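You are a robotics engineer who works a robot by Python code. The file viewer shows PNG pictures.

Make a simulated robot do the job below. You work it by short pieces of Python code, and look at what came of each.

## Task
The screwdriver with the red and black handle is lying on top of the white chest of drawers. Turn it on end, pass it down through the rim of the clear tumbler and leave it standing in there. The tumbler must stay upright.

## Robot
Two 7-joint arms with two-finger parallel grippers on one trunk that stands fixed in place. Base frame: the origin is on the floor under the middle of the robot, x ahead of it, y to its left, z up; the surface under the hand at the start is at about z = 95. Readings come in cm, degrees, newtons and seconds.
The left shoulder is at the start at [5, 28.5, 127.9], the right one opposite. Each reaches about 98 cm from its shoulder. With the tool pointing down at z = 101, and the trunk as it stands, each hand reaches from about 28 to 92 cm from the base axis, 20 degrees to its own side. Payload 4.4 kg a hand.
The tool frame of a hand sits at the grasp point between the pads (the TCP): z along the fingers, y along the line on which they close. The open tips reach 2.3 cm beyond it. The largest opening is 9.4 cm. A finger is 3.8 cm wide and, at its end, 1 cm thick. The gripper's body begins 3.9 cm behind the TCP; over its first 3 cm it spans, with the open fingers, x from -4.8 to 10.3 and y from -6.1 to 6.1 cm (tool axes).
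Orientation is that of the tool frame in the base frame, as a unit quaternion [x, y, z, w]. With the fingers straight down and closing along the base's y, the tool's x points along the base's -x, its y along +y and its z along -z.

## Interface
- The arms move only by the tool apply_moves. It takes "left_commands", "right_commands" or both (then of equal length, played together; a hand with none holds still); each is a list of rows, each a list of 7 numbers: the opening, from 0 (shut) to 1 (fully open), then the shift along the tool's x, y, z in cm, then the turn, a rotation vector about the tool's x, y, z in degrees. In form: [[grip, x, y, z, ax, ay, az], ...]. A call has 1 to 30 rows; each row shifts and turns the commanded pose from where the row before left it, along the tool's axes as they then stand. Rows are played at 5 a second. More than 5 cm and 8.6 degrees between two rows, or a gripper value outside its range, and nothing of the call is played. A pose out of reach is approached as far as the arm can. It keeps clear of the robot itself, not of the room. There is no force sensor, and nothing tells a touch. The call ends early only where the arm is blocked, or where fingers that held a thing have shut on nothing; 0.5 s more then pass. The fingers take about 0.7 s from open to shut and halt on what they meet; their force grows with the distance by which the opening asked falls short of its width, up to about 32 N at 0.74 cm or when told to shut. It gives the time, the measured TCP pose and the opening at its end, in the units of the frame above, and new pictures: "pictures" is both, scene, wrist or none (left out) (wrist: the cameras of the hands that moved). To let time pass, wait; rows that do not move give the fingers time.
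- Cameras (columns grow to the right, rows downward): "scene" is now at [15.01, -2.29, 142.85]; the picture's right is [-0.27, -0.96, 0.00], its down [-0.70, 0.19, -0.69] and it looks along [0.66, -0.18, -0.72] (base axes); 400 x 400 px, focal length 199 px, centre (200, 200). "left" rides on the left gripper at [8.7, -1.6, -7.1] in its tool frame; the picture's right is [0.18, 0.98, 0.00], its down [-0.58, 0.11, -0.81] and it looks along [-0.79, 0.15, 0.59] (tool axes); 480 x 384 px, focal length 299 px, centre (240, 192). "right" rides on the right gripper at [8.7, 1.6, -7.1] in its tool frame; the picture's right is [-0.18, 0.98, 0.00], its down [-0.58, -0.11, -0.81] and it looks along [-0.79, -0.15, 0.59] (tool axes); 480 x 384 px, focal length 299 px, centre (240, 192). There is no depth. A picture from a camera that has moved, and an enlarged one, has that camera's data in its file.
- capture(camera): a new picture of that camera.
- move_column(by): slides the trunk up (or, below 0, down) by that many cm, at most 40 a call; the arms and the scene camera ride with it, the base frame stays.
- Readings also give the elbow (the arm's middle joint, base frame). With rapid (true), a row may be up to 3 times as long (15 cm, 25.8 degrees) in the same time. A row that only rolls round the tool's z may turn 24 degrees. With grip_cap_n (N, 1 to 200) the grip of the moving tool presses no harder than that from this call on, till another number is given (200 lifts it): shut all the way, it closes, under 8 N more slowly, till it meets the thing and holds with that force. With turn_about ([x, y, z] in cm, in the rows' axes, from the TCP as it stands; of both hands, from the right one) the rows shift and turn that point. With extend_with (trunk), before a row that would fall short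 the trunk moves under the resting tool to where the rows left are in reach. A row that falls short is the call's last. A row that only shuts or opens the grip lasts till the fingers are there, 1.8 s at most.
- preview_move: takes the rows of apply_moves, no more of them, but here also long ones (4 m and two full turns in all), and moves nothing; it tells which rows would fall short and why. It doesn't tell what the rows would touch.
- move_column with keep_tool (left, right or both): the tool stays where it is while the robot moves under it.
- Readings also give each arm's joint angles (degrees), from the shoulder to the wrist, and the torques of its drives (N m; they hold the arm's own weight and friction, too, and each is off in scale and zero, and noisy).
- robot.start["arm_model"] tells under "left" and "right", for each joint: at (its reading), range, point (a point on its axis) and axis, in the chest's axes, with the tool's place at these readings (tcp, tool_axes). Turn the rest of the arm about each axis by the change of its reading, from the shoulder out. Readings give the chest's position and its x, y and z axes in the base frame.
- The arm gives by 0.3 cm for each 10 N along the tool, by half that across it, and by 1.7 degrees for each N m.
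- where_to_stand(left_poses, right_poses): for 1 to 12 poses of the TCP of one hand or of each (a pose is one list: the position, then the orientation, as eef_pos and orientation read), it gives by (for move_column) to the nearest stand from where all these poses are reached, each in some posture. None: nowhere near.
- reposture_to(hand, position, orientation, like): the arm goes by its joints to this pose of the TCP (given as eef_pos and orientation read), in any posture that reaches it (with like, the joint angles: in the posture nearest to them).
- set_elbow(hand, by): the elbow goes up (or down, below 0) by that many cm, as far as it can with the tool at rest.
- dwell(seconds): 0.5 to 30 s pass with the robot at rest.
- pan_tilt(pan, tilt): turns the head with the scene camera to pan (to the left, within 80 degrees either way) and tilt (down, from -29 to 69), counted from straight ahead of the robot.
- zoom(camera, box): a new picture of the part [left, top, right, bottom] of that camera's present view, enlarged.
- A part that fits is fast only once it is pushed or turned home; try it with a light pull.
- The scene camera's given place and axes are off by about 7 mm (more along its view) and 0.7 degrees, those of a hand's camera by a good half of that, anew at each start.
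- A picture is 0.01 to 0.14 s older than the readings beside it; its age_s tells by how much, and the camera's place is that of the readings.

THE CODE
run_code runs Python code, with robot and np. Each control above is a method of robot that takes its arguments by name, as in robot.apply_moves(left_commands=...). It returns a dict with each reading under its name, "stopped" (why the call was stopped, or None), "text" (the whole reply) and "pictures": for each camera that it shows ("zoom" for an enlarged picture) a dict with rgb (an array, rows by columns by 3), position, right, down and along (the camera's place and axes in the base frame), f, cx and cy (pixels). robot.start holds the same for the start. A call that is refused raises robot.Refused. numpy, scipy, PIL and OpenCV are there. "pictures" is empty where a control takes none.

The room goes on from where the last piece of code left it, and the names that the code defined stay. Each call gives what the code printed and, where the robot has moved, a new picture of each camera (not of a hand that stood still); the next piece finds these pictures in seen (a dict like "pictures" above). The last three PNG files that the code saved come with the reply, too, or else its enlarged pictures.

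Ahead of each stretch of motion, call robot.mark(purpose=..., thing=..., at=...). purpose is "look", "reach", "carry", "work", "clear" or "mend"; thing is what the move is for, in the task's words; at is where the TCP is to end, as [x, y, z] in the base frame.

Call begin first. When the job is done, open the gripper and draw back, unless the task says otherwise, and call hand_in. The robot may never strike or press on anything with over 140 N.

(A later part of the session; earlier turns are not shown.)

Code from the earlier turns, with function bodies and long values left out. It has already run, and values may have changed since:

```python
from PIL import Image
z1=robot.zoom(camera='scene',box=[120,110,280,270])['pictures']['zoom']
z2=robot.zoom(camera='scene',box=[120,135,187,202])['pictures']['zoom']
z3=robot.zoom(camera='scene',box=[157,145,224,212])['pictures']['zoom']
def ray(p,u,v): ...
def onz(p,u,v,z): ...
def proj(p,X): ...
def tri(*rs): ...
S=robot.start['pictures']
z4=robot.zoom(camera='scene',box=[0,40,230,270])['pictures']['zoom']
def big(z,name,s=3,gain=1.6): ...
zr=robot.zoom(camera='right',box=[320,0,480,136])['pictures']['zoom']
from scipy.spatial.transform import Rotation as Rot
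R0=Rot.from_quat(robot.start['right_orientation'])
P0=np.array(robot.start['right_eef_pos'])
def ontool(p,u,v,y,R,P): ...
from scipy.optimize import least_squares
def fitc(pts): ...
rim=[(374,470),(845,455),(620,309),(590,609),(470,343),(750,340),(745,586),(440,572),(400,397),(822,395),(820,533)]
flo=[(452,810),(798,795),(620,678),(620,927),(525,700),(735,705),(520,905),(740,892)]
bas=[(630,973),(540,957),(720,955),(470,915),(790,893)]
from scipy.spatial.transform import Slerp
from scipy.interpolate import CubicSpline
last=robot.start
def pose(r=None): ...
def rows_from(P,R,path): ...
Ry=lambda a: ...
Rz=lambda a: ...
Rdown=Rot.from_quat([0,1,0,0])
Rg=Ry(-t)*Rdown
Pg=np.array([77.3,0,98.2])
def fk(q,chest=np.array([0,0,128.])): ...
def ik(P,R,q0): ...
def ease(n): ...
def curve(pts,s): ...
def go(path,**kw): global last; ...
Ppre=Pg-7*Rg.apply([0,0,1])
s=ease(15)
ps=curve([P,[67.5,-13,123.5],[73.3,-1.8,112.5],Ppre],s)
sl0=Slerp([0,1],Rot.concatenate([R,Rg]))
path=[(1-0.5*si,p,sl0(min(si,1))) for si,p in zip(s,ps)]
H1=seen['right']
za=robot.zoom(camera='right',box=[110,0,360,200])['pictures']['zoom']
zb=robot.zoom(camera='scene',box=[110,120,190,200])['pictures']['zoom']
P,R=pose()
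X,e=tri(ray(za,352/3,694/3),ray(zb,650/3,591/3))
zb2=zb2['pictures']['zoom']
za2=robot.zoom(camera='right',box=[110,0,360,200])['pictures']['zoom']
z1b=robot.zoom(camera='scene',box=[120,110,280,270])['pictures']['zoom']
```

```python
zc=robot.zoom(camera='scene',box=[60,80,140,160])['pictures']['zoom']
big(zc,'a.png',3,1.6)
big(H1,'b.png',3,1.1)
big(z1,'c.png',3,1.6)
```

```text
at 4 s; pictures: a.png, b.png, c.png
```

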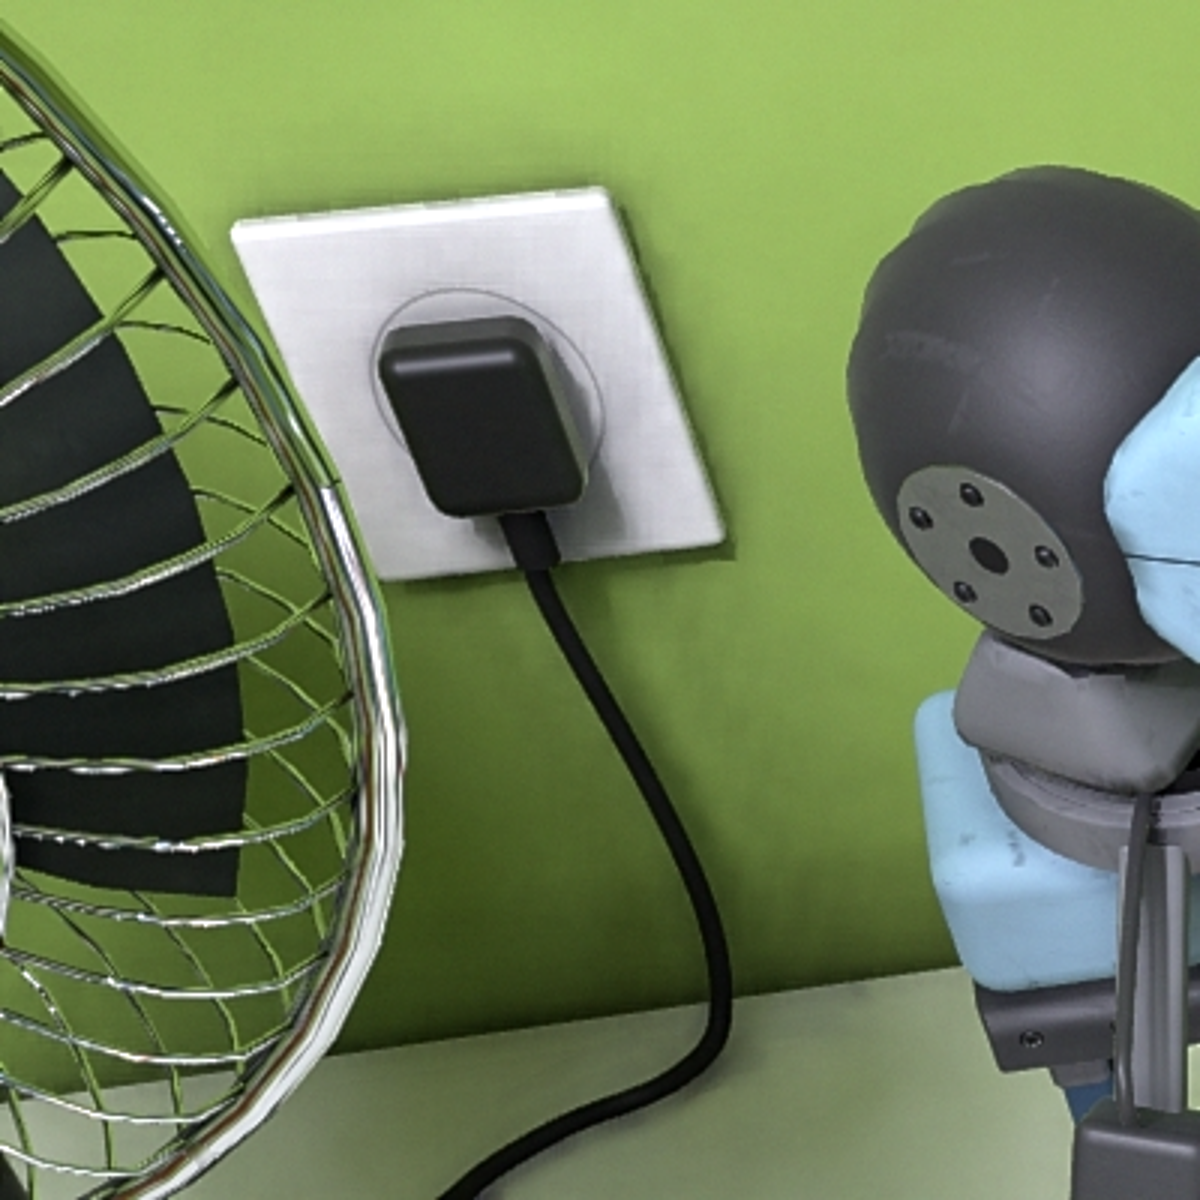

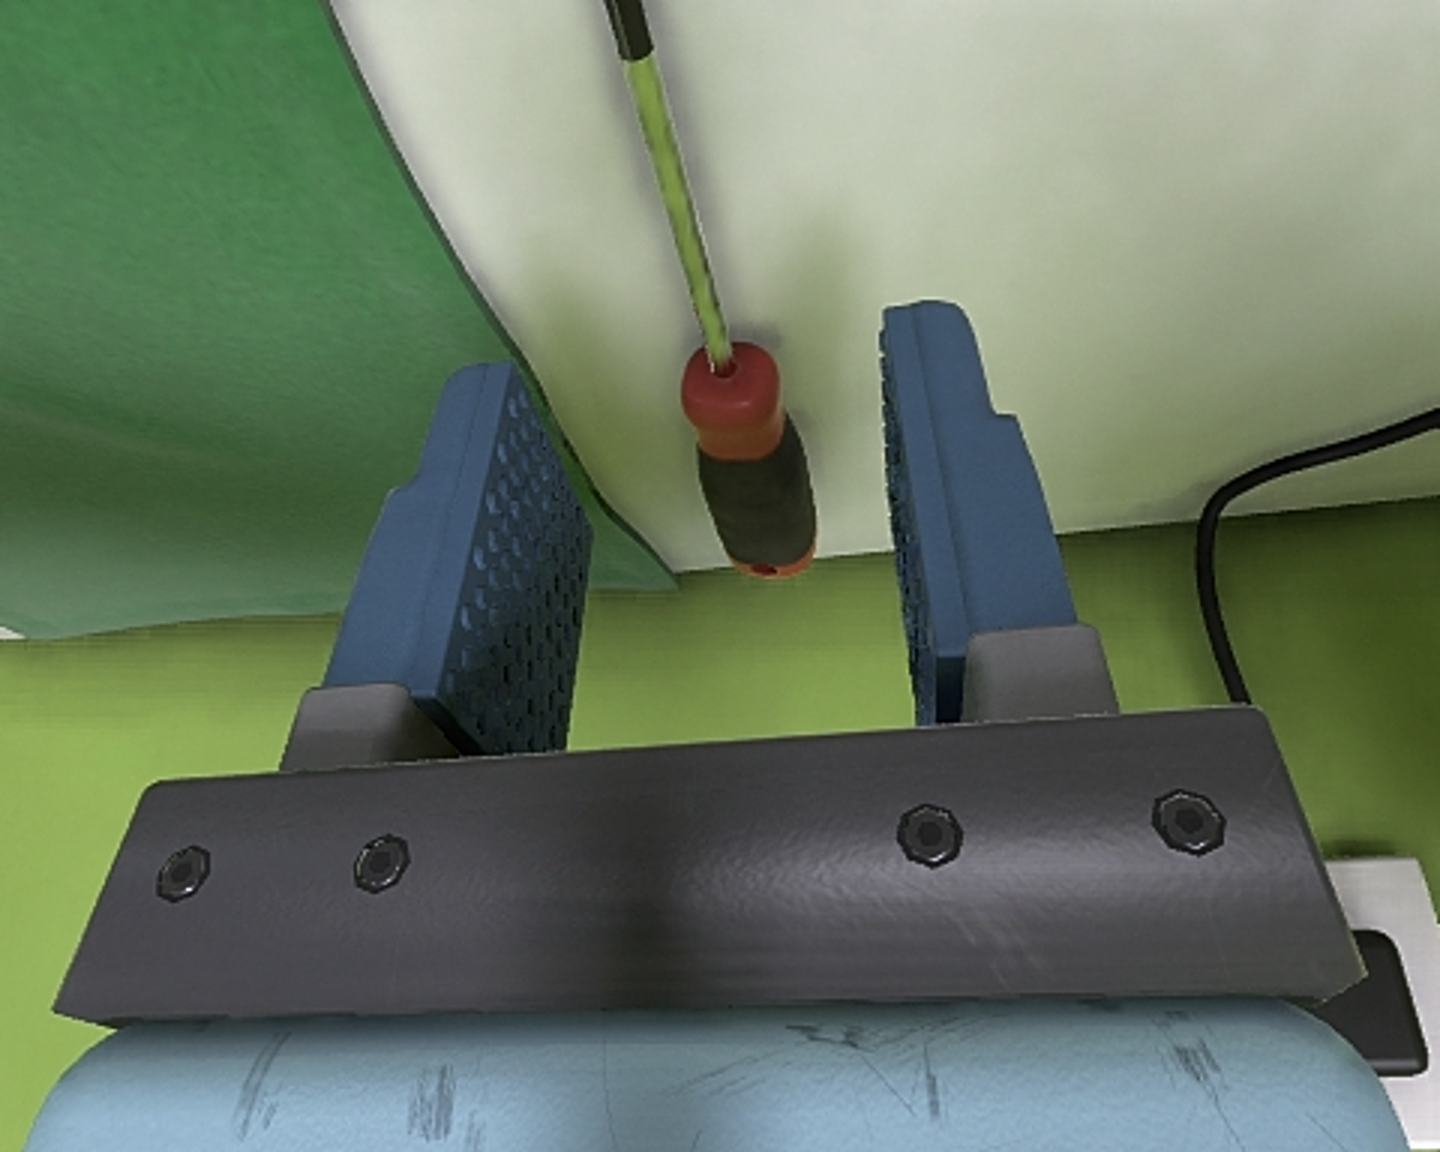

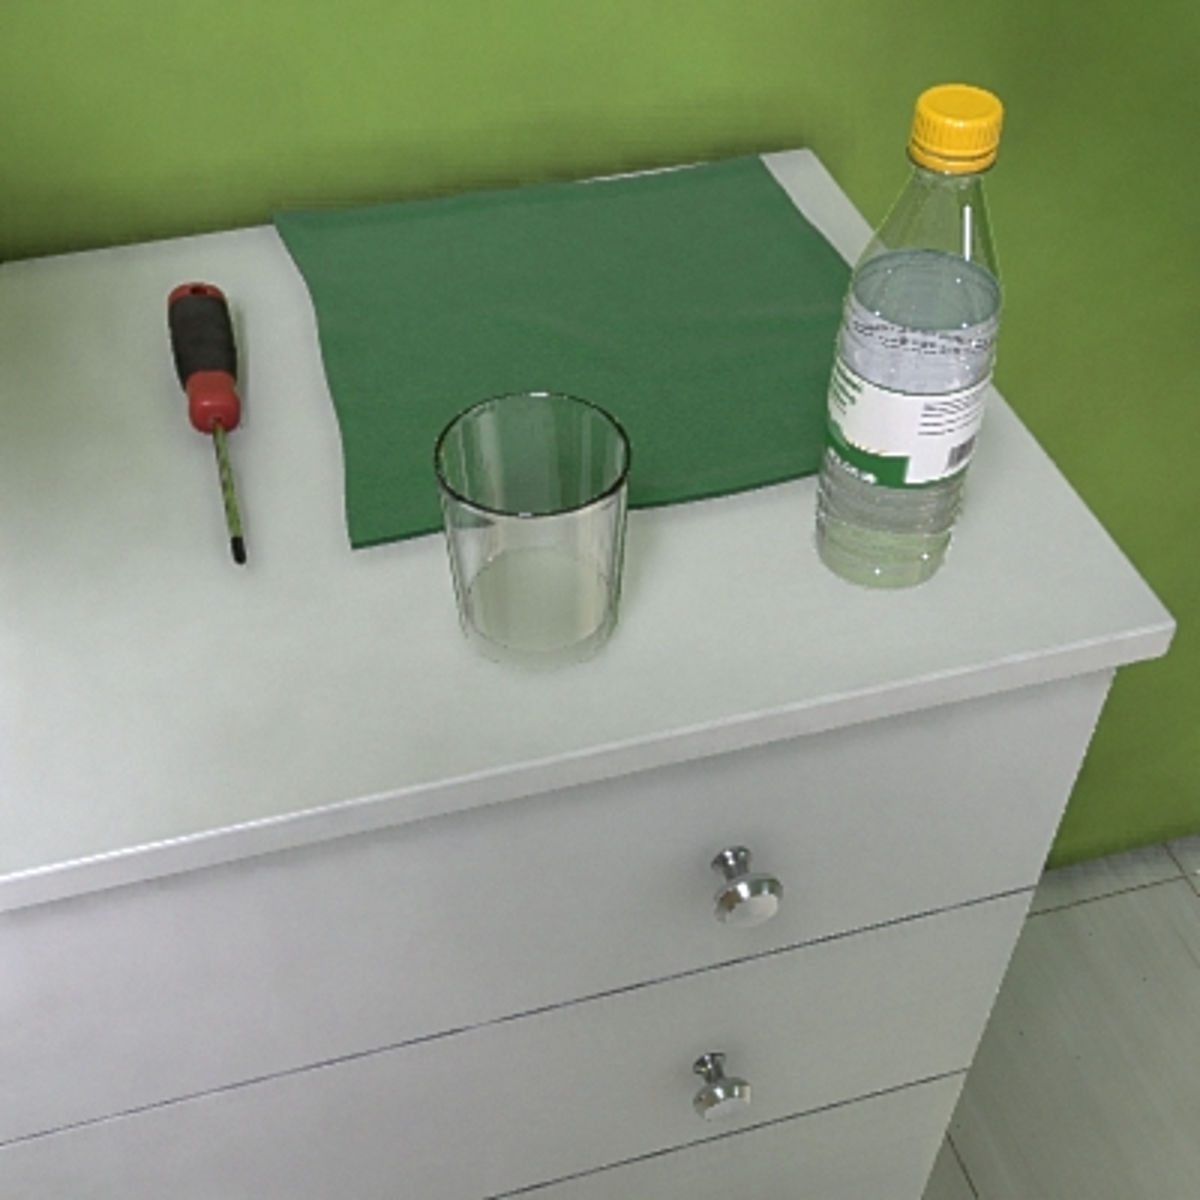

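```python
P1,R1=pose()
def corr(p,c):
    B=np.array([p['right'],p['down'],p['along']]).T
    B2=B@Rot.from_rotvec(c[3:],degrees=True).as_matrix()
    q=dict(p);q['position']=p['position']+B@c[:3];q['right'],q['down'],q['along']=B2.T;return q
init=dict(cs=np.zeros(6),cr=np.zeros(6),cl=np.zeros(6),zt=[95.1],
 cBR=[99,-36,95.5],tBR=[99,-40],cap=[62.8,-29,118],cBL=[100,-5,95.5],sock=[104,12,103],cFL=[69,-5],tFL=[54,40],hole0=[90,0],hole1=[95,-1.5],zh=[98.1],
 tip=[74.8,-.9,96],blk=[76.2,-.9,96],col=[85,-1,96.5],scr=[3.5,-5,4.2,2.3],fin=[1.8,2.2,0.1],edge=[99,0.],e1=[5.],e2=[15.],e3=[5.],e4=[20.],e5=[-2.])
keys=list(init);sz=[len(init[k]) for k in keys]
def unpack(x): return dict(zip(keys,np.split(x,np.cumsum(sz)[:-1])))
def res(x,show=False):
    v=unpack(x);out=[]
    def ob(p,c,X,u,w,s,sig=0.12):
        e=(proj(corr(p,v[c]),X)-np.array([u,w])/s)/p['f']*57.3/sig;out.extend(e)
        if show: print(c,np.array(X),e*sig)
    zt=v['zt'][0];T=lambda k:np.r_[v[k],zt]
    SR,SL=S['right'],S['left']
    ob(z1,'cs',v['cBR'],760,157,3);ob(SR,'cr',v['cBR'],622,444,2.5)
    ob(z1,'cs',T('tBR'),808,149,3);ob(SR,'cr',T('tBR'),577,450,2.5)
    ob(z1,'cs',v['cap'],960,103,3);ob(SR,'cr',v['cap'],684,160,2.5,.2)
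    ob(z2,'cs',v['cBL'],650,60,3);ob(za,'cr',v['cBL'],673,1128,3)
    ob(zc,'cs',v['sock'],724,541,3) if False else None
    ob(zc,'cs',v['sock'],378,582,3,.25);ob(H1,'cr',v['sock'],1418,858,3,.2)
    ob(z2,'cs',T('cFL'),840,866,3);ob(SL,'cl',T('cFL'),179,185,2.5)
    ob(z4,'cs',T('tFL'),15,922,2.5,.2);ob(SL,'cl',T('tFL'),1015,80,2.5,.2)
    ob(z2,'cs',np.r_[v['hole0'],v['zh']],474,245,3);ob(zr,'cr',np.r_[v['hole0'],v['zh']],898,697,2)
    ob(za,'cr',np.r_[v['hole1'],v['zh']],835,1116,3)
    for k,a,b in [('tip',(558,40),(640,825)),('blk',(604,212),(630,780)),('col',(761,755),(587,566))]:
        ob(za,'cr',v[k],*a,3);ob(zb,'cs',v[k],*b,3)
    sx,sz_,a,b=v['scr']
    for y,h,s_ in [(-a,(183,873),(680,380)),(-b,(382,862),(592,393)),(b,(930,835),None),(a,(1189,821),(281,440))]:
        X=P1+R1.apply([sx,y,sz_]);ob(H1,'cr',X,*h,3,.2)
        if s_: ob(zb,'cs',X,*s_,3)
    fx,fz,fy=v['fin']
    X=P1+R1.apply([fx,-2.39-fy,fz]);ob(za,'cr',X,352,694,3,.25);ob(zb,'cs',X,650,591,3)
    ob(za,'cr',P1+R1.apply([fx,2.39+fy,fz]),1063,593,3,.25)
    ob(za,'cr',P1+R1.apply([-fx,-2.39-fy,fz]),503,1015,3,.3)
    ob(SR,'cr',P0+R0.apply([fx,-4.7-fy,fz]),297,320,2.5,.25);ob(SR,'cr',P0+R0.apply([-fx,-4.7-fy,fz]),385,455,2.5,.25);ob(SR,'cr',P0+R0.apply([fx,4.7+fy,fz]),895,235,2.5,.25)
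    E=lambda k:np.array([v['edge'][0]+v['edge'][1]*v[k][0],v[k][0],zt])
    ob(za,'cr',E('e1'),1000,1063,3);ob(H1,'cr',E('e2'),1438,495,3);ob(z2,'cs',E('e3'),300,138,3);ob(zc,'cs',E('e4'),330,1056,3);ob(SR,'cr',E('e5'),1198,386,2.5)
    out.append((v['edge'][0]+v['edge'][1]*v['tBR'][1]-v['tBR'][0])/.1)
    out.extend([(fx-1.85)/.1,(fz-2.25)/.1,(fy-.08)/.08,(zt-95)/.5,(v['cBR'][2]-zt-.3)/.15,(v['cBL'][2]-zt-.3)/.15,(v['col'][2]-zt-1.45)/.15,(v['zh'][0]-zt-3.2)/.3])
    out.extend(v['cs']/[.4,.4,.7,.45,.45,.45]);out.extend(v['cr']/[.25,.25,.35,.3,.3,.3]);out.extend(v['cl']/[.25,.25,.35,.3,.3,.3])
    return np.array(out)
sol=least_squares(res,np.concatenate([np.array(init[k],float) for k in keys]),loss='soft_l1')
V=unpack(sol.x);sd=unpack(np.sqrt(np.diag(np.linalg.inv(sol.jac.T@sol.jac))))
for k in keys: print(k,V[k],sd[k])
print(sol.cost);res(sol.x,True);
```

```text
cs [-0.15 -0.1   1.44 -0.27  0.13  0.21] [0.27 0.29 0.38 0.25 0.22 0.19]
cr [ 0.14 -0.17 -0.63  0.31 -0.14 -0.7 ] [0.05 0.1  0.18 0.24 0.21 0.15]
cl [-0.11 -0.04  0.11  0.01 -0.1  -0.12] [0.23 0.2  0.3  0.25 0.23 0.27]
zt [95.03] [0.18]
cBR [ 99.25 -36.17  95.35] [0.44 0.24 0.23]
tBR [ 99.87 -39.97] [0.4  0.25]
cap [ 62.7  -28.94 116.83] [0.22 0.08 0.3 ]
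cBL [100.78  -5.74  95.37] [0.57 0.19 0.23]
sock [ 99.32  19.33 108.14] [0.8  0.38 0.19]
cFL [69.49 -5.34] [0.3  0.15]
tFL [54.64 39.89] [0.31 0.32]
hole0 [88.42 -0.6 ] [0.36 0.18]
hole1 [93.69 -1.25] [0.65 0.14]
zh [98.28] [0.26]
tip [74.65 -1.03 95.6 ] [0.33 0.09 0.42]
blk [76.25 -1.04 95.79] [0.41 0.1  0.46]
col [84.55 -0.98 96.48] [0.35 0.09 0.23]
scr [ 2.83 -5.04  3.91  2.14] [0.14 0.16 0.07 0.04]
fin [1.85 2.24 0.12] [0.04 0.1  0.05]
edge [99.87  0.  ] [0.42 0.01]
e1 [1.78] [0.13]
e2 [24.19] [0.3]
e3 [3.23] [0.22]
e4 [25.89] [0.27]
e5 [6.86] [0.33]
11.176849573178705
cs [ 99.25 -36.17  95.35] [-0.1 -0. ]
cr [ 99.25 -36.17  95.35] [-0.05 -0.02]
cs [ 99.87 -39.97  95.03] [0.05 0.01]
cr [ 99.87 -39.97  95.03] [0.03 0.02]
cs [ 62.7  -28.94 116.83] [-0.08 -0.04]
cr [ 62.7  -28.94 116.83] [-0.06 -0.04]
cs [100.78  -5.74  95.37] [ 0.1  -0.03]
cr [100.78  -5.74  95.37] [ 0.03 -0.03]
cs [ 99.32  19.33 108.14] [ 0.07 -0.08]
cr [ 99.32  19.33 108.14] [ 0.02 -0.02]
cs [69.49 -5.34 95.03] [0.01 0.01]
cl [69.49 -5.34 95.03] [0.   0.01]
cs [54.64 39.89 95.03] [-0.07 -0.03]
cl [54.64 39.89 95.03] [-0.06 -0.03]
cs [88.42 -0.6  98.28] [-0.    0.02]
cr [88.42 -0.6  98.28] [-0.    0.01]
cr [93.69 -1.25 98.28] [ 0. -0.]
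cr [74.65 -1.03 95.6 ] [-0.  0.]
cs [74.65 -1.03 95.6 ] [-0.01  0.01]
cr [76.25 -1.04 95.79] [ 0. -0.]
cs [76.25 -1.04 95.79] [ 0.01 -0.02]
cr [84.55 -0.98 96.48] [ 0.01 -0.  ]
cs [84.55 -0.98 96.48] [ 0.03 -0.01]
cr [ 71.55  -3.82 109.05] [ 0.03 -0.02]
cs [ 71.55  -3.82 109.05] [-0.01  0.04]
cr [ 71.55  -2.05 109.06] [-0.    0.04]
cs [ 71.55  -2.05 109.06] [-0.01  0.03]
cr [ 71.55   2.23 109.08] [-0.   -0.03]
cr [ 71.55   4.   109.08] [0.04 0.02]
cs [ 71.55   4.   109.08] [ 0.05 -0.03]
cr [ 74.37  -2.39 102.27] [ 0.26 -0.1 ]
cs [ 74.37  -2.39 102.27] [-0.01  0.03]
cr [ 74.37   2.63 102.29] [ 0.21 -0.02]
cr [ 77.95  -2.39 103.23] [0.2  0.05]
cr [ 59.91 -35.68 124.48] [-0.37  0.  ]
cr [ 63.62 -35.68 124.47] [-0.21 -0.02]
cr [ 59.91 -26.04 124.48] [-0.48  0.11]
cr [99.87  1.78 95.03] [0.01 0.06]
cr [99.88 24.19 95.03] [0.   0.01]
cs [99.87  3.23 95.03] [0.   0.02]
cs [99.88 25.89 95.03] [-0.   -0.01]
cr [99.87  6.86 95.03] [-0.01 -0.07]
at 4 s; pictures: none, as the robot has not moved
```

```python
t=12
Rg=Ry(-t)*Rdown
Pg=np.array([81.7,-1.0,97.95])
P,R=pose()
s=ease(8)
ps=curve([P,[80.3,-0.85,101.8],Pg],s)
sl0=Slerp([0,1],Rot.concatenate([R,Rg]))
path=[(0.5-0.1*si,p,sl0(min(si,1))) for si,p in zip(s,ps)]
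pv=robot.preview_move(right_commands=rows_from(P,R,path));print(pv['text'])
if 'every row is in reach' in pv['text']:
    robot.mark(purpose='reach',thing='screwdriver with the red and black handle',at=Pg.tolist())
    go(path)
    zd=robot.zoom(camera='right',box=[110,20,360,220])['pictures']['zoom']
    ze=robot.zoom(camera='scene',box=[110,120,190,200])['pictures']['zoom']
    big(zd,'a.png',3,1.3);big(ze,'b.png',3,1.6)
    for k in ['tip','blk','col']: print(k,proj(corr(zd,V['cr']),V[k])*3)
```

```text
every row is in reach
max step 1.617804410137884 0.4968481034513514
stopped None
clock 5.7
right_eef_pos [81.57, -1.05, 97.9]
right_orientation [-0.002, 0.994, 0.0, 0.106]
right_gripper_width 3.75
right_joint angles [79.0, -3.2, -89.6, 34.9, -105.1, 72.0, -139.8]
right_joint torques [33.53, -0.11, 5.55, 4.15, -0.24, -0.15, -0.11]
right_elbow [45.9, -23.97, 119.81]
chest position [0.03, -0.02, 127.96]
tip [ 424.39 -315.7 ]
blk [536.42  73.78]
col [805.88 947.49]
at 6 s; pictures: scene, right, a.png, b.png
```

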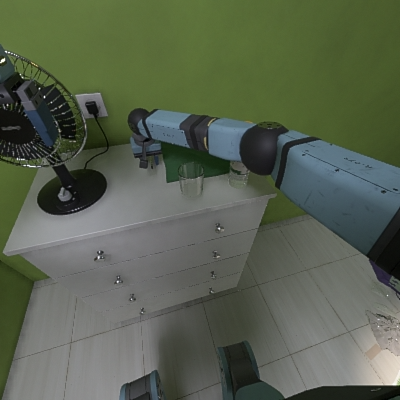

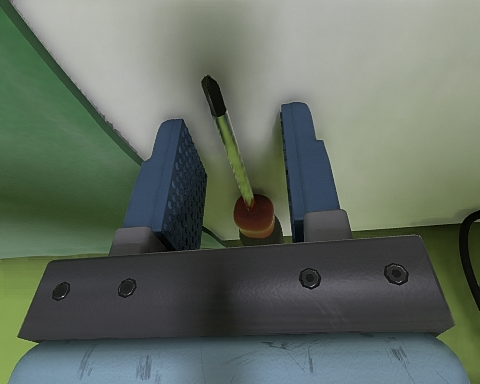

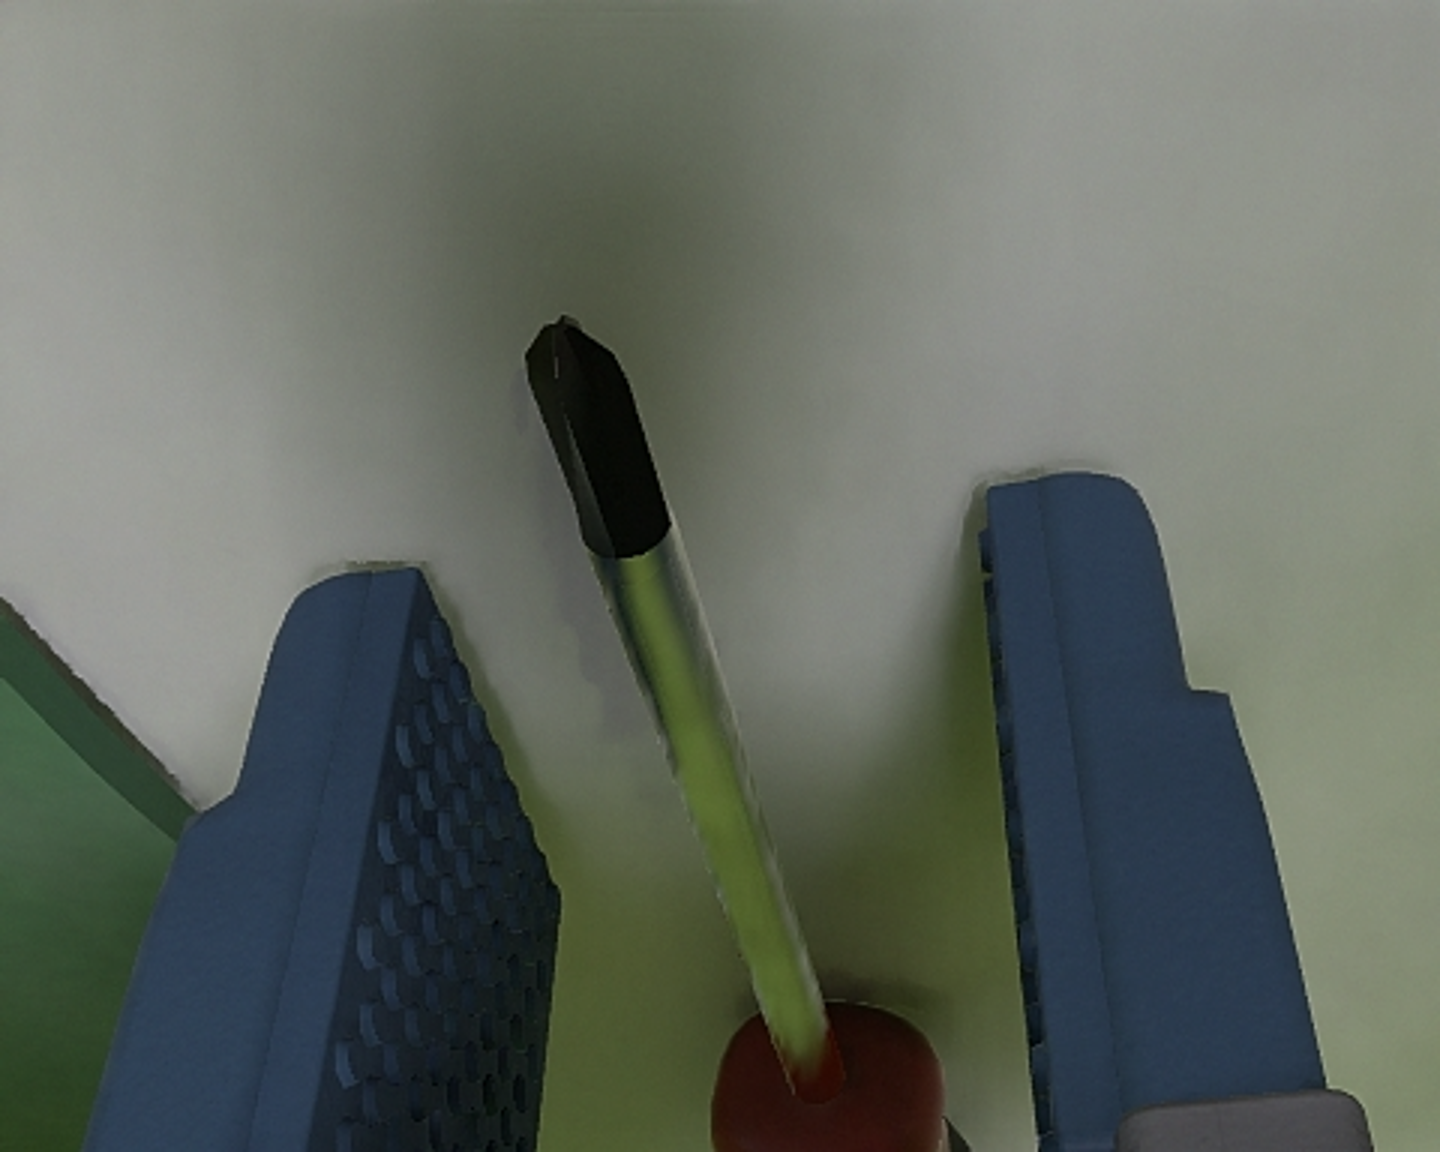

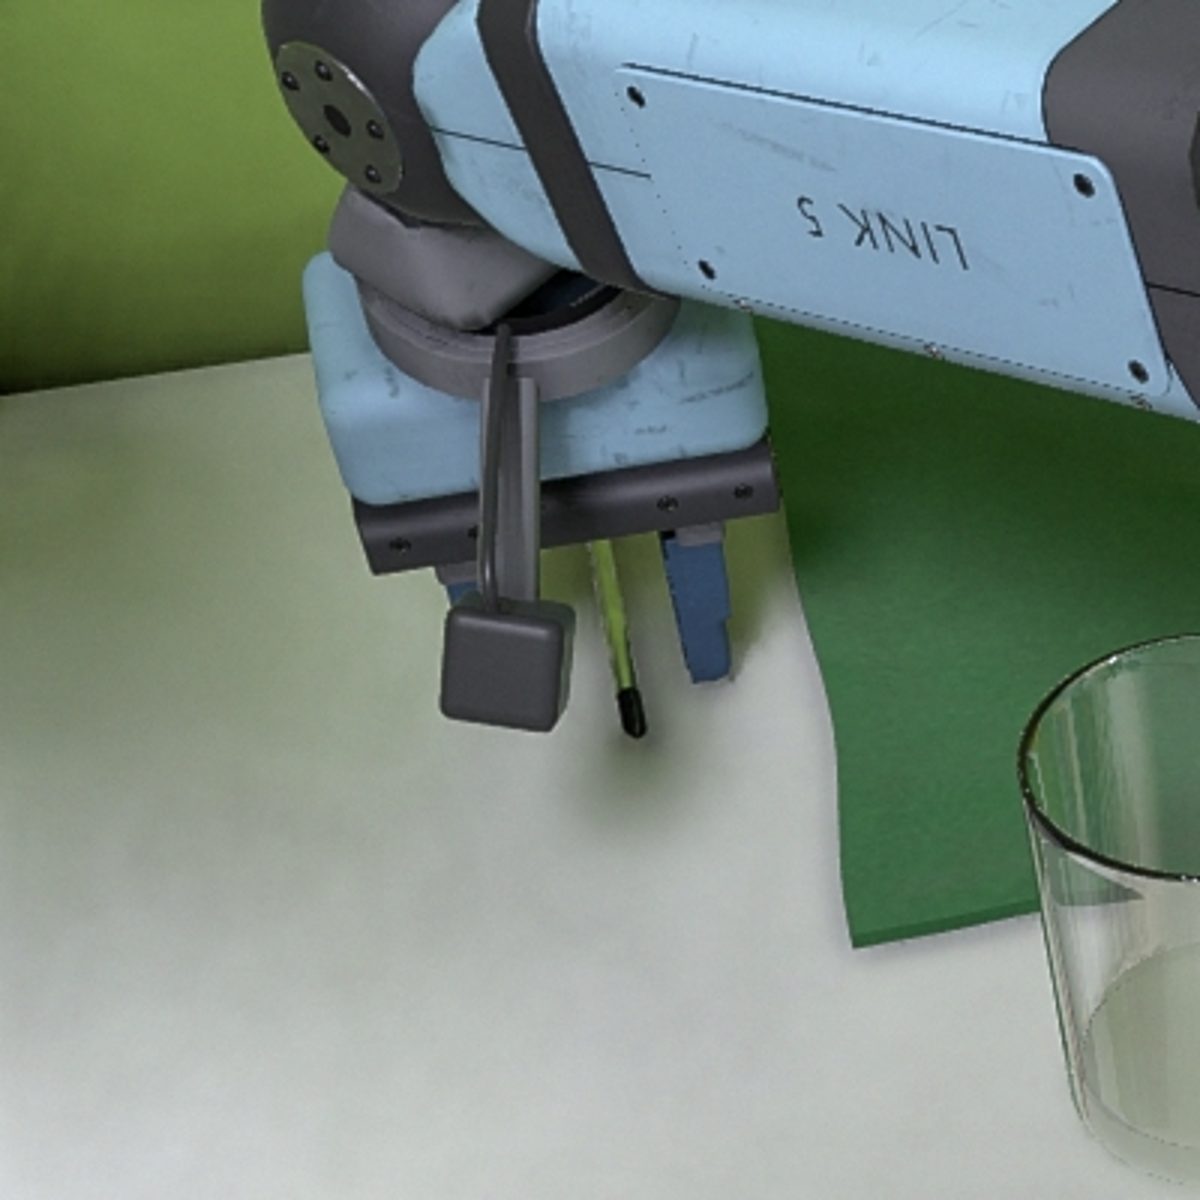

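```python
cd,ce=corr(zd,V['cr']),corr(ze,V['cs'])
print('tip',tri(ray(cd,566/3,318/3),ray(ce,637/3,739/3)),onz(cd,566/3,318/3,95.6),onz(ce,637/3,739/3,95.6))
print('blk',tri(ray(cd,627/3,530/3),ray(ce,628/3,695/3)),onz(cd,627/3,530/3,95.8),onz(ce,628/3,695/3,95.8))
print('col',onz(cd,818/3,1080/3,96.48))
print('collar width px',(945-712)/3/cd['f'],(866-683)/3/za['f'],(V['col']-corr(za,V['cr'])['position'])@za['along'],(onz(cd,818/3,1080/3,96.48)-cd['position'])@cd['along'])
P,R=pose()
print('finger',proj(ce,P+R.apply([1.85,-2.0,2.24]))*3,P+R.apply([1.85,-2.0,2.24]))
for x,t_ in [(84.5,14),(85,15),(85,18)]:
    print(x,t_,robot.preview_move(right_commands=rows_from(P,R,[(0.4,[x,-1.05,98],Ry(-t_)*Rdown)]))['text'],ik(np.array([x,-1.05,98]),Ry(-t_)*Rdown,np.array(last['right_joint angles'])))
```

```text
tip (array([77.81, -1.34, 95.75]), [np.float64(0.03528766598400973), np.float64(0.03528766598400598)]) [77.91 -1.36 95.6 ] [78.06 -1.36 95.6 ]
blk (array([79.31, -1.35, 96.01]), [np.float64(0.023940408749868015), np.float64(0.023940408749865704)]) [79.53 -1.39 95.8 ] [79.65 -1.35 95.8 ]
col [87.77 -1.32 96.48]
collar width px 0.13530778164924506 0.10627177700348432 23.557177697082825 18.296575631418865
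finger [695.89 685.33] [80.24 -3.06 95.32]
84.5 14 every row is in reach [  79.05  -11.2   -88.39   17.32 -104.01   68.7  -149.19]
85 15 every row is in reach [  79.07  -12.86  -88.26   13.8  -103.96   67.39 -150.93]
85 18 every row is in reach [  78.96   -8.69  -89.83   22.72 -106.28   65.58 -145.1 ]
at 6 s; pictures: scene
```

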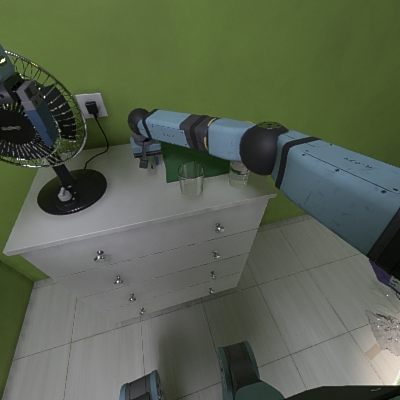

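```python
t=15
Rg=Ry(-t)*Rdown
Pg=np.array([84.35,-1.33,97.97])
P,R=pose()
s=ease(4)
sl0=Slerp([0,1],Rot.concatenate([R,Rg]))
path=[(0.4-0.1*si,P+(Pg-P)*si+[0,0,0.15*np.sin(np.pi*si)],sl0(min(si,1))) for si in s]+[(0,Pg,Rg)]
robot.mark(purpose='reach',thing='screwdriver with the red and black handle',at=Pg.tolist())
go(path)
zf=robot.zoom(camera='right',box=[110,20,360,220])['pictures']['zoom']
zg=robot.zoom(camera='scene',box=[110,120,190,200])['pictures']['zoom']
big(zf,'a.png',3,1.3);big(zg,'b.png',3,1.6)
```

```text
max step 0.8997078207606012 0.9081711912528986
stopped None
clock 7.4
right_eef_pos [84.41, -1.38, 97.97]
right_orientation [0.002, 0.992, -0.003, 0.129]
right_gripper_width 0.47
right_joint angles [79.2, -9.2, -89.1, 21.3, -104.8, 68.7, -146.7]
right_joint torques [34.34, -0.58, 3.75, 3.86, -0.03, -0.22, -0.22]
right_elbow [45.45, -19.97, 120.48]
chest position [0.03, -0.02, 127.96]
at 7 s; pictures: scene, right, a.png, b.png
```

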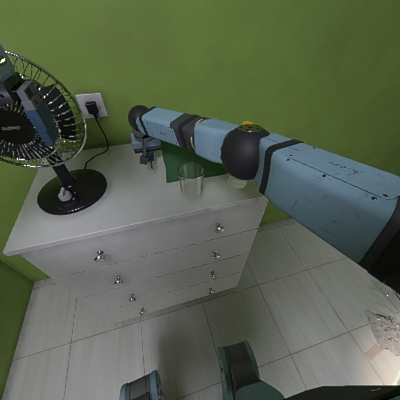

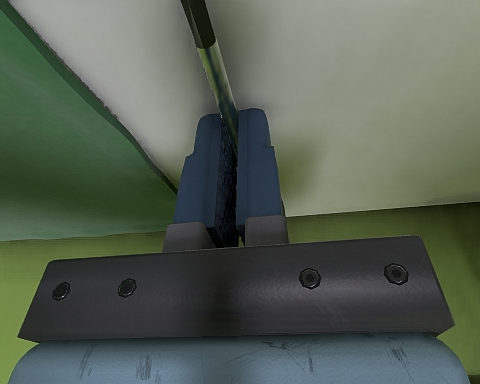

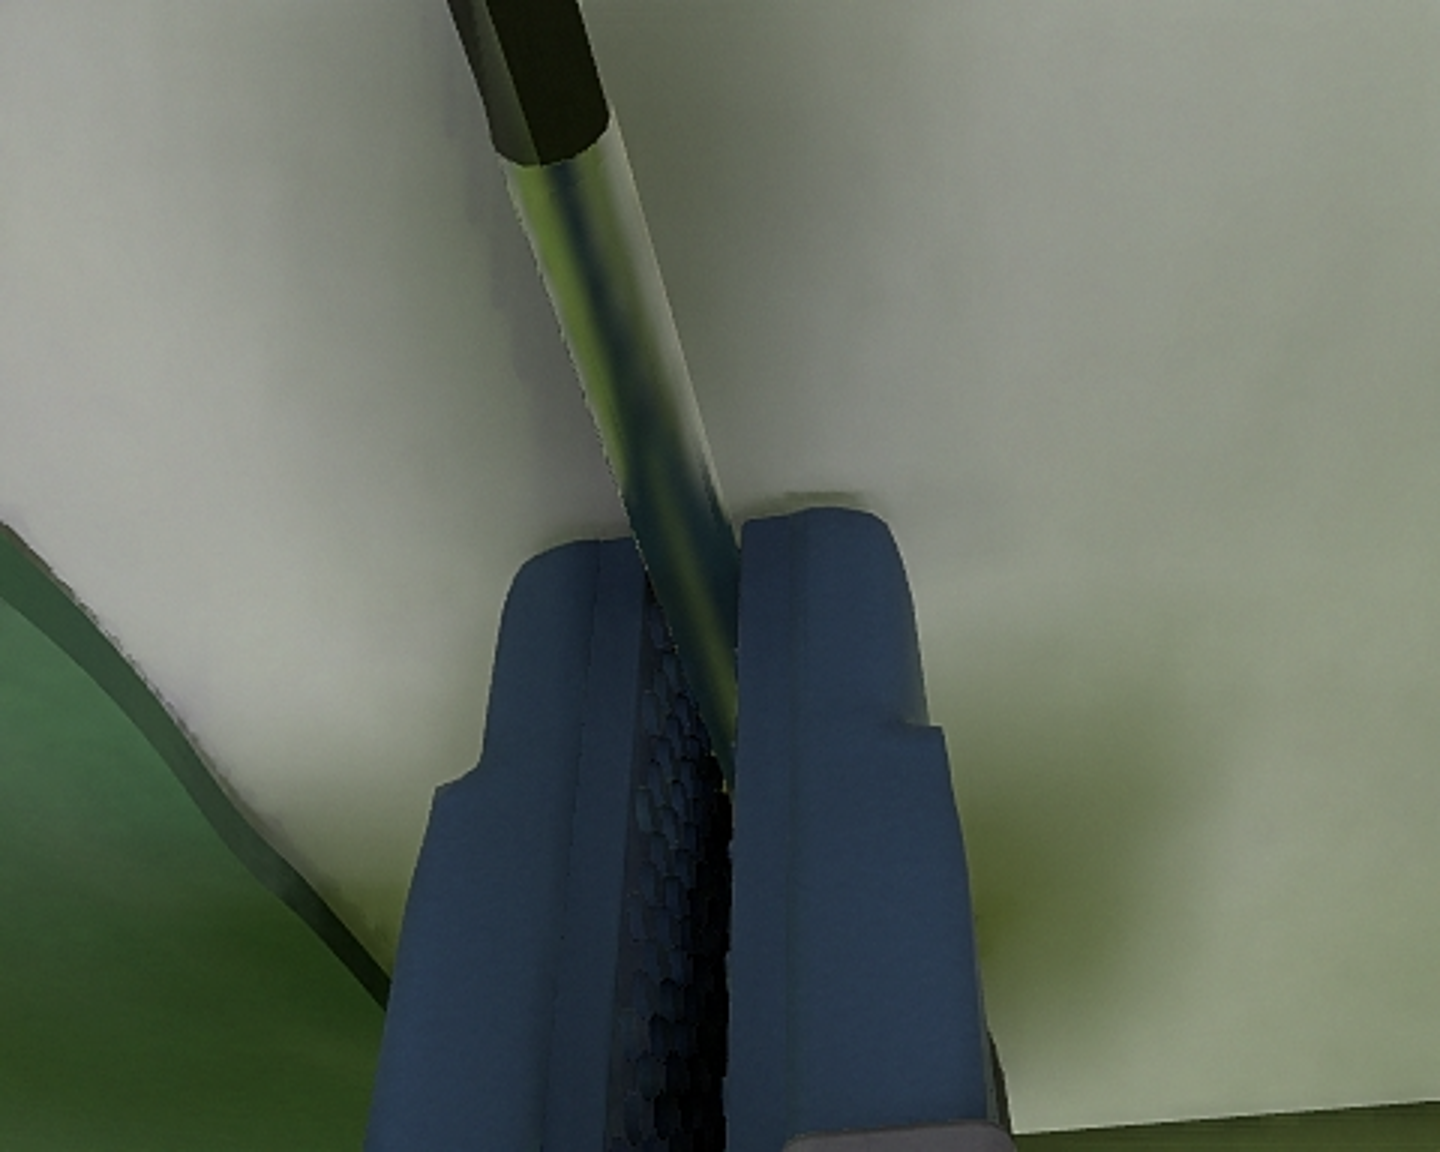

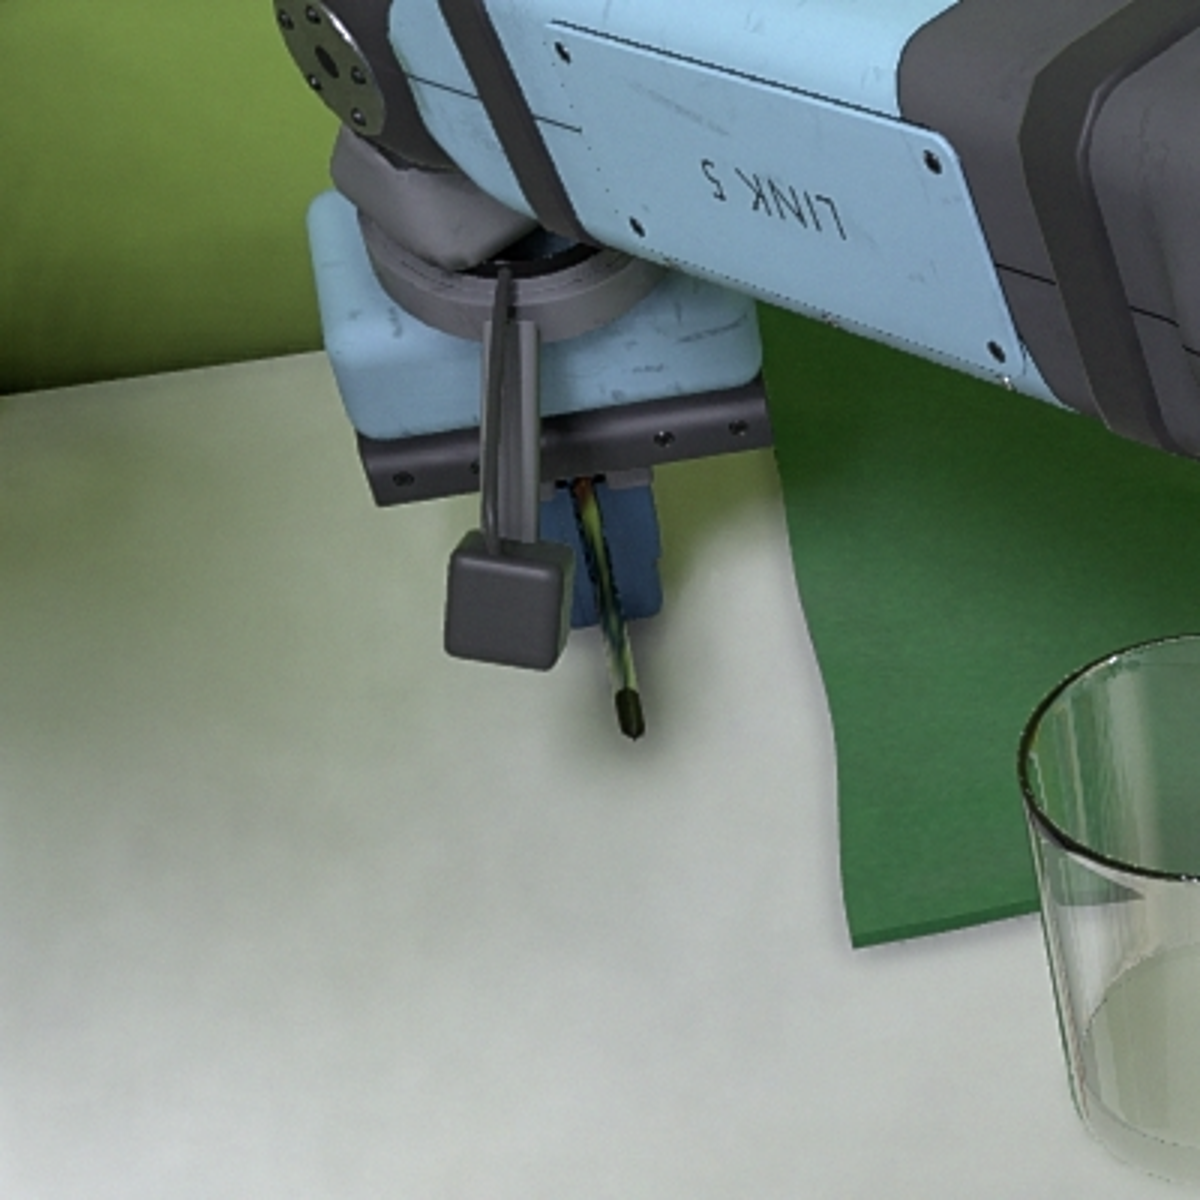

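```python
P,R=pose();Pg_m,Rg_m=P,R
c2,c3=corr(z2,V['cs']),corr(z3,V['cs'])
print('collar0',onz(c2,518/3,558/3,96.48),'butt top',onz(c2,472/3,229/3,98.0),onz(corr(zr,V['cr']),885/2,722/2,97.9))
for z in [103,103.5,104]: print('rim',z,fitc([onz(c3,u/3,v/3,z) for u,v in rim]),onz(corr(zr,V['cr']),382,7,z))
for z in [96,96.3]: print('floor',z,fitc([onz(c3,u/3,v/3,z) for u,v in flo]))
print('base',fitc([onz(c3,u/3,v/3,95.05) for u,v in bas]))
tipT=R.inv().apply(np.array([77.85,-1.33,95.7])-P);tipT[1]=0
axT=R.inv().apply([np.cos(np.radians(4.6)),0,np.sin(np.radians(4.6))]);axT[1]=0;axT/=np.linalg.norm(axT)
print(tipT,axT)
Pl=np.array([80,-1.5,107.])
ps=curve([P,P+[-0.6,0,3],Pl],ease(6))
robot.mark(purpose='carry',thing='screwdriver with the red and black handle',at=[65,-11.5,110])
go([(0,p,R) for p in ps])
zh=robot.zoom(camera='right',box=[110,20,360,220])['pictures']['zoom']
zi=robot.zoom(camera='scene',box=[110,110,190,190])['pictures']['zoom']
Image.fromarray(np.hstack([zf['rgb'],zh['rgb']])).save('a.png');big(zi,'b.png',2,1.6)
```

```text
collar0 [79.2  -0.32 96.48] butt top [89.6  -0.62 98.  ] [89.7  -0.29 97.9 ]
rim 103 (array([ 64.35, -13.07,   4.15]), np.float64(0.11158265918385002)) [ 67.57 -12.6  103.  ]
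rim 103.5 (array([ 63.73, -12.93,   4.1 ]), np.float64(0.11014745840526352)) [ 67.33 -12.86 103.5 ]
rim 104 (array([ 63.11, -12.79,   4.05]), np.float64(0.10871225767464576)) [ 67.08 -13.12 104.  ]
floor 96 (array([ 63.08, -12.77,   3.3 ]), np.float64(0.10652649899246835))
floor 96.3 (array([ 62.78, -12.7 ,   3.28]), np.float64(0.10582984562270958))
base (array([ 62.85, -12.73,   3.36]), np.float64(0.05394934757287562))
[6.92 0.   0.52] [-0.98  0.    0.18]
max step 2.2677571277521276 0.0
stopped None
clock 9.0
right_eef_pos [80.15, -1.53, 107.05]
right_orientation [0.001, 0.992, -0.003, 0.128]
right_gripper_width 0.48
right_joint angles [85.5, 3.3, -89.3, 49.5, -104.7, 77.6, -132.2]
right_joint torques [34.77, -0.98, 8.81, 3.34, -0.16, -0.17, -0.16]
right_elbow [46.7, -28.74, 124.7]
chest position [0.03, -0.03, 127.96]
at 9 s; pictures: scene, right, a.png, b.png
```

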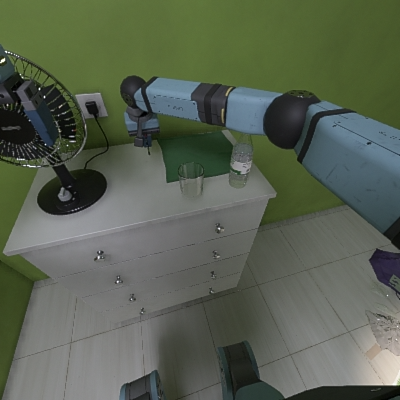

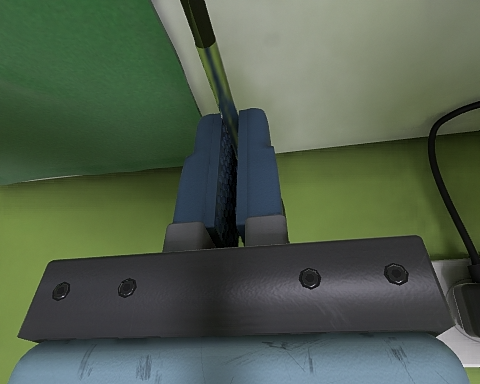

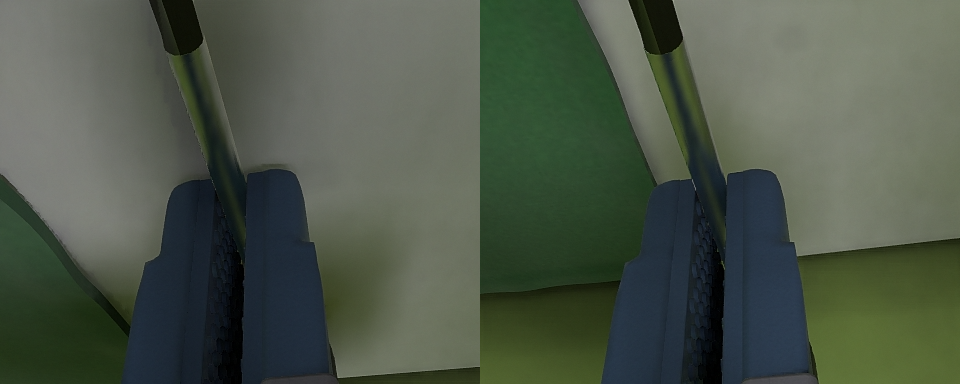

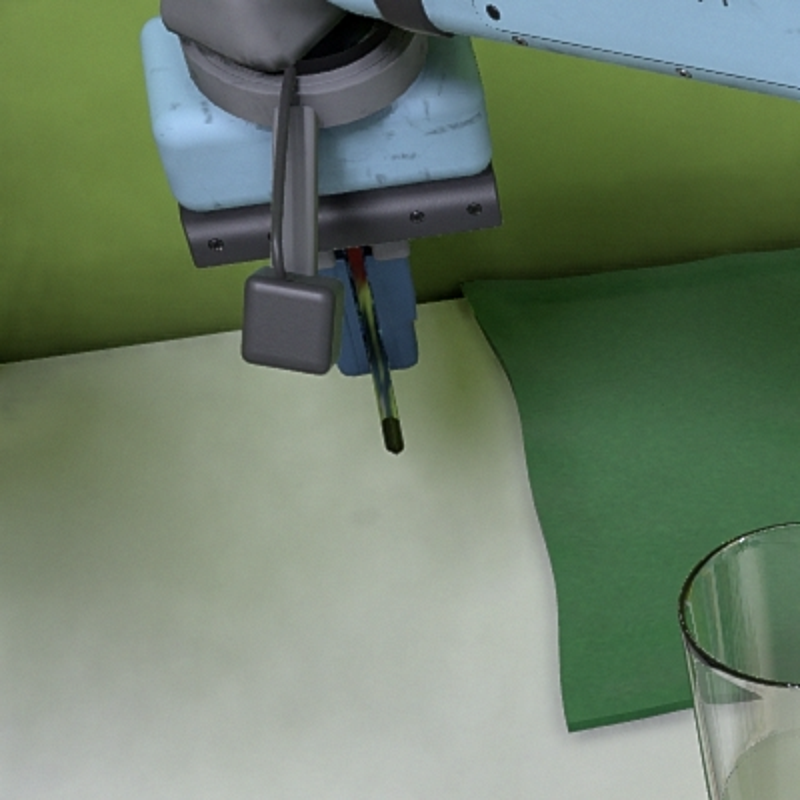

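```python
L=20.5
buttT=tipT+axT*L
C=np.array([62.95,-12.75]);zr_=104.1;zfl=96.15
Rfwd=Rot.from_matrix(np.array([[0,0,1],[0,-1,0],[1,0,0]]).T)
off=np.degrees(np.arcsin(axT[2]))
psi=36
def Rlean(l): return Rz(psi)*Ry(off+l)*Rfwd
hd=np.array([np.cos(np.radians(psi)),np.sin(np.radians(psi)),0])
Rh=Rlean(8);Ph=np.r_[C,zr_+3]-Rh.apply(buttT)
P,R=pose()
print(Ph,Rh.apply(axT),np.degrees((R.inv()*Rh).magnitude()))
n=22
w=np.minimum(1,np.minimum((np.arange(n)+1)/3,(n-np.arange(n))/4));s=np.cumsum(w)/w.sum()
ps=curve([P,[75,-3.5,116],[68,-8.5,121],Ph],s)
sl0=Slerp([0,1],Rot.concatenate([R,Rh]))
path=[(0,p,sl0(min(si,1))) for si,p in zip(s,ps)]
q=np.array(last['right_joint angles'])
for g,p,r in path:
    q=ik(p,r,q);pts,_=fk(q)
    print('butt',p+r.apply(buttT),'cam',p+r.apply([10.3,1.6,-7]),'wrist',pts[5],'elb',pts[3],q.round())
Re=Rlean(20);Pe=np.r_[C,zfl+0.4]-0.5*hd-Re.apply(buttT)
print(Pe)
print(robot.preview_move(right_commands=rows_from(P,R,path+[(0,Pe,Re),(0.4,Pe-8*hd+[0,0,6],Re)]))['text'])
```

```text
[ 63.11 -12.63 120.99] [-0.11 -0.08 -0.99] 154.08835144073421
butt [ 93.81  -2.05 106.67] cam [ 68.31   0.33 111.78] wrist [ 75.99  -1.83 123.17] elb [ 46.9  -29.33 124.71] [  85.    4.  -88.   50. -104.   78. -130.]
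butt [ 93.33  -3.   107.17] cam [ 68.14   0.7  112.97] wrist [ 75.86  -2.65 124.04] elb [ 46.87 -30.29 124.71] [  85.    5.  -87.   52. -103.   78. -126.]
butt [ 92.49  -4.38 107.83] cam [ 67.95   1.17 114.79] wrist [ 75.57  -3.93 125.24] elb [ 46.78 -31.77 124.62] [  85.    7.  -84.   54. -101.   78. -120.]
butt [ 91.5   -5.69 108.37] cam [ 67.81   1.53 116.64] wrist [ 75.14  -5.24 126.32] elb [ 46.61 -33.29 124.42] [  85.    9.  -82.   57.  -99.   77. -114.]
butt [ 90.36  -6.93 108.8 ] cam [ 67.72   1.74 118.49] wrist [ 74.58  -6.58 127.26] elb [ 46.38 -34.85 124.12] [  84.   11.  -80.   60.  -97.   76. -107.]
butt [ 89.07  -8.08 109.13] cam [ 67.65   1.78 120.33] wrist [ 73.88  -7.94 128.08] elb [ 46.06 -36.43 123.73] [  83.   14.  -78.   63.  -96.   75. -100.]
butt [ 87.64  -9.14 109.37] cam [ 67.59   1.66 122.14] wrist [ 73.01  -9.3  128.75] elb [ 45.67 -38.05 123.24] [ 83.  16. -76.  67. -95.  73. -93.]
butt [ 86.07 -10.1  109.52] cam [ 67.51   1.33 123.89] wrist [ 71.99 -10.67 129.29] elb [ 45.18 -39.68 122.68] [ 82.  18. -74.  70. -94.  71. -86.]
butt [ 84.38 -10.97 109.59] cam [ 67.4    0.81 125.56] wrist [ 70.8  -12.02 129.7 ] elb [ 44.59 -41.33 122.07] [ 81.  20. -72.  74. -94.  68. -78.]
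butt [ 82.56 -11.73 109.6 ] cam [ 67.24   0.08 127.14] wrist [ 69.45 -13.35 129.98] elb [ 43.91 -42.99 121.41] [ 79.  23. -70.  78. -95.  65. -70.]
butt [ 80.66 -12.39 109.55] cam [ 67.03  -0.85 128.59] wrist [ 67.96 -14.63 130.14] elb [ 43.14 -44.62 120.71] [ 78.  25. -69.  82. -96.  62. -62.]
butt [ 78.69 -12.92 109.44] cam [ 66.75  -1.95 129.9 ] wrist [ 66.35 -15.85 130.16] elb [ 42.28 -46.2  119.98] [ 77.  27. -67.  86. -97.  59. -54.]
butt [ 76.68 -13.33 109.27] cam [ 66.4   -3.22 131.04] wrist [ 64.64 -16.98 130.05] elb [ 41.35 -47.71 119.22] [  75.   30.  -66.   90. -100.   56.  -45.]
butt [ 74.67 -13.62 109.06] cam [ 65.99  -4.64 131.99] wrist [ 62.84 -18.01 129.81] elb [ 40.35 -49.12 118.38] [  73.   32.  -64.   94. -103.   53.  -35.]
butt [ 72.67 -13.77 108.79] cam [ 65.5   -6.18 132.72] wrist [ 60.99 -18.92 129.45] elb [ 39.3  -50.37 117.4 ] [  71.   34.  -63.   98. -108.   51.  -25.]
butt [ 70.71 -13.8  108.47] cam [ 64.93  -7.83 133.22] wrist [ 59.1  -19.72 128.97] elb [ 38.21 -51.42 116.21] [  69.   35.  -61.  102. -113.   49.  -15.]
butt [ 68.82 -13.72 108.11] cam [ 64.27  -9.56 133.48] wrist [ 57.19 -20.38 128.37] elb [ 37.08 -52.22 114.74] [  66.   37.  -58.  106. -120.   48.   -4.]
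butt [ 67.01 -13.54 107.75] cam [ 63.54 -11.35 133.53] wrist [ 55.29 -20.91 127.7 ] elb [ 35.91 -52.73 113.  ] [  62.   37.  -55.  109. -126.   49.    7.]
butt [ 65.3  -13.28 107.43] cam [ 62.7  -13.18 133.4 ] wrist [ 53.41 -21.31 127.02] elb [ 34.72 -52.94 111.06] [  58.   38.  -52.  112. -133.   50.   17.]
butt [ 64.09 -13.03 107.23] cam [ 62.02 -14.56 133.21] wrist [ 52.02 -21.53 126.52] elb [ 33.82 -52.92 109.55] [  55.   38.  -49.  115. -139.   51.   24.]
butt [ 63.32 -12.85 107.14] cam [ 61.53 -15.48 133.05] wrist [ 51.11 -21.64 126.2 ] elb [ 33.23 -52.82 108.54] [  53.   37.  -47.  116. -142.   52.   28.]
butt [ 62.95 -12.75 107.1 ] cam [ 61.28 -15.94 132.96] wrist [ 50.66 -21.68 126.05] elb [ 32.94 -52.76 108.04] [  52.   37.  -47.  117. -144.   53.   31.]
[ 65.04 -11.23 110.09]
every row is in reach
at 9 s; pictures: scene
```

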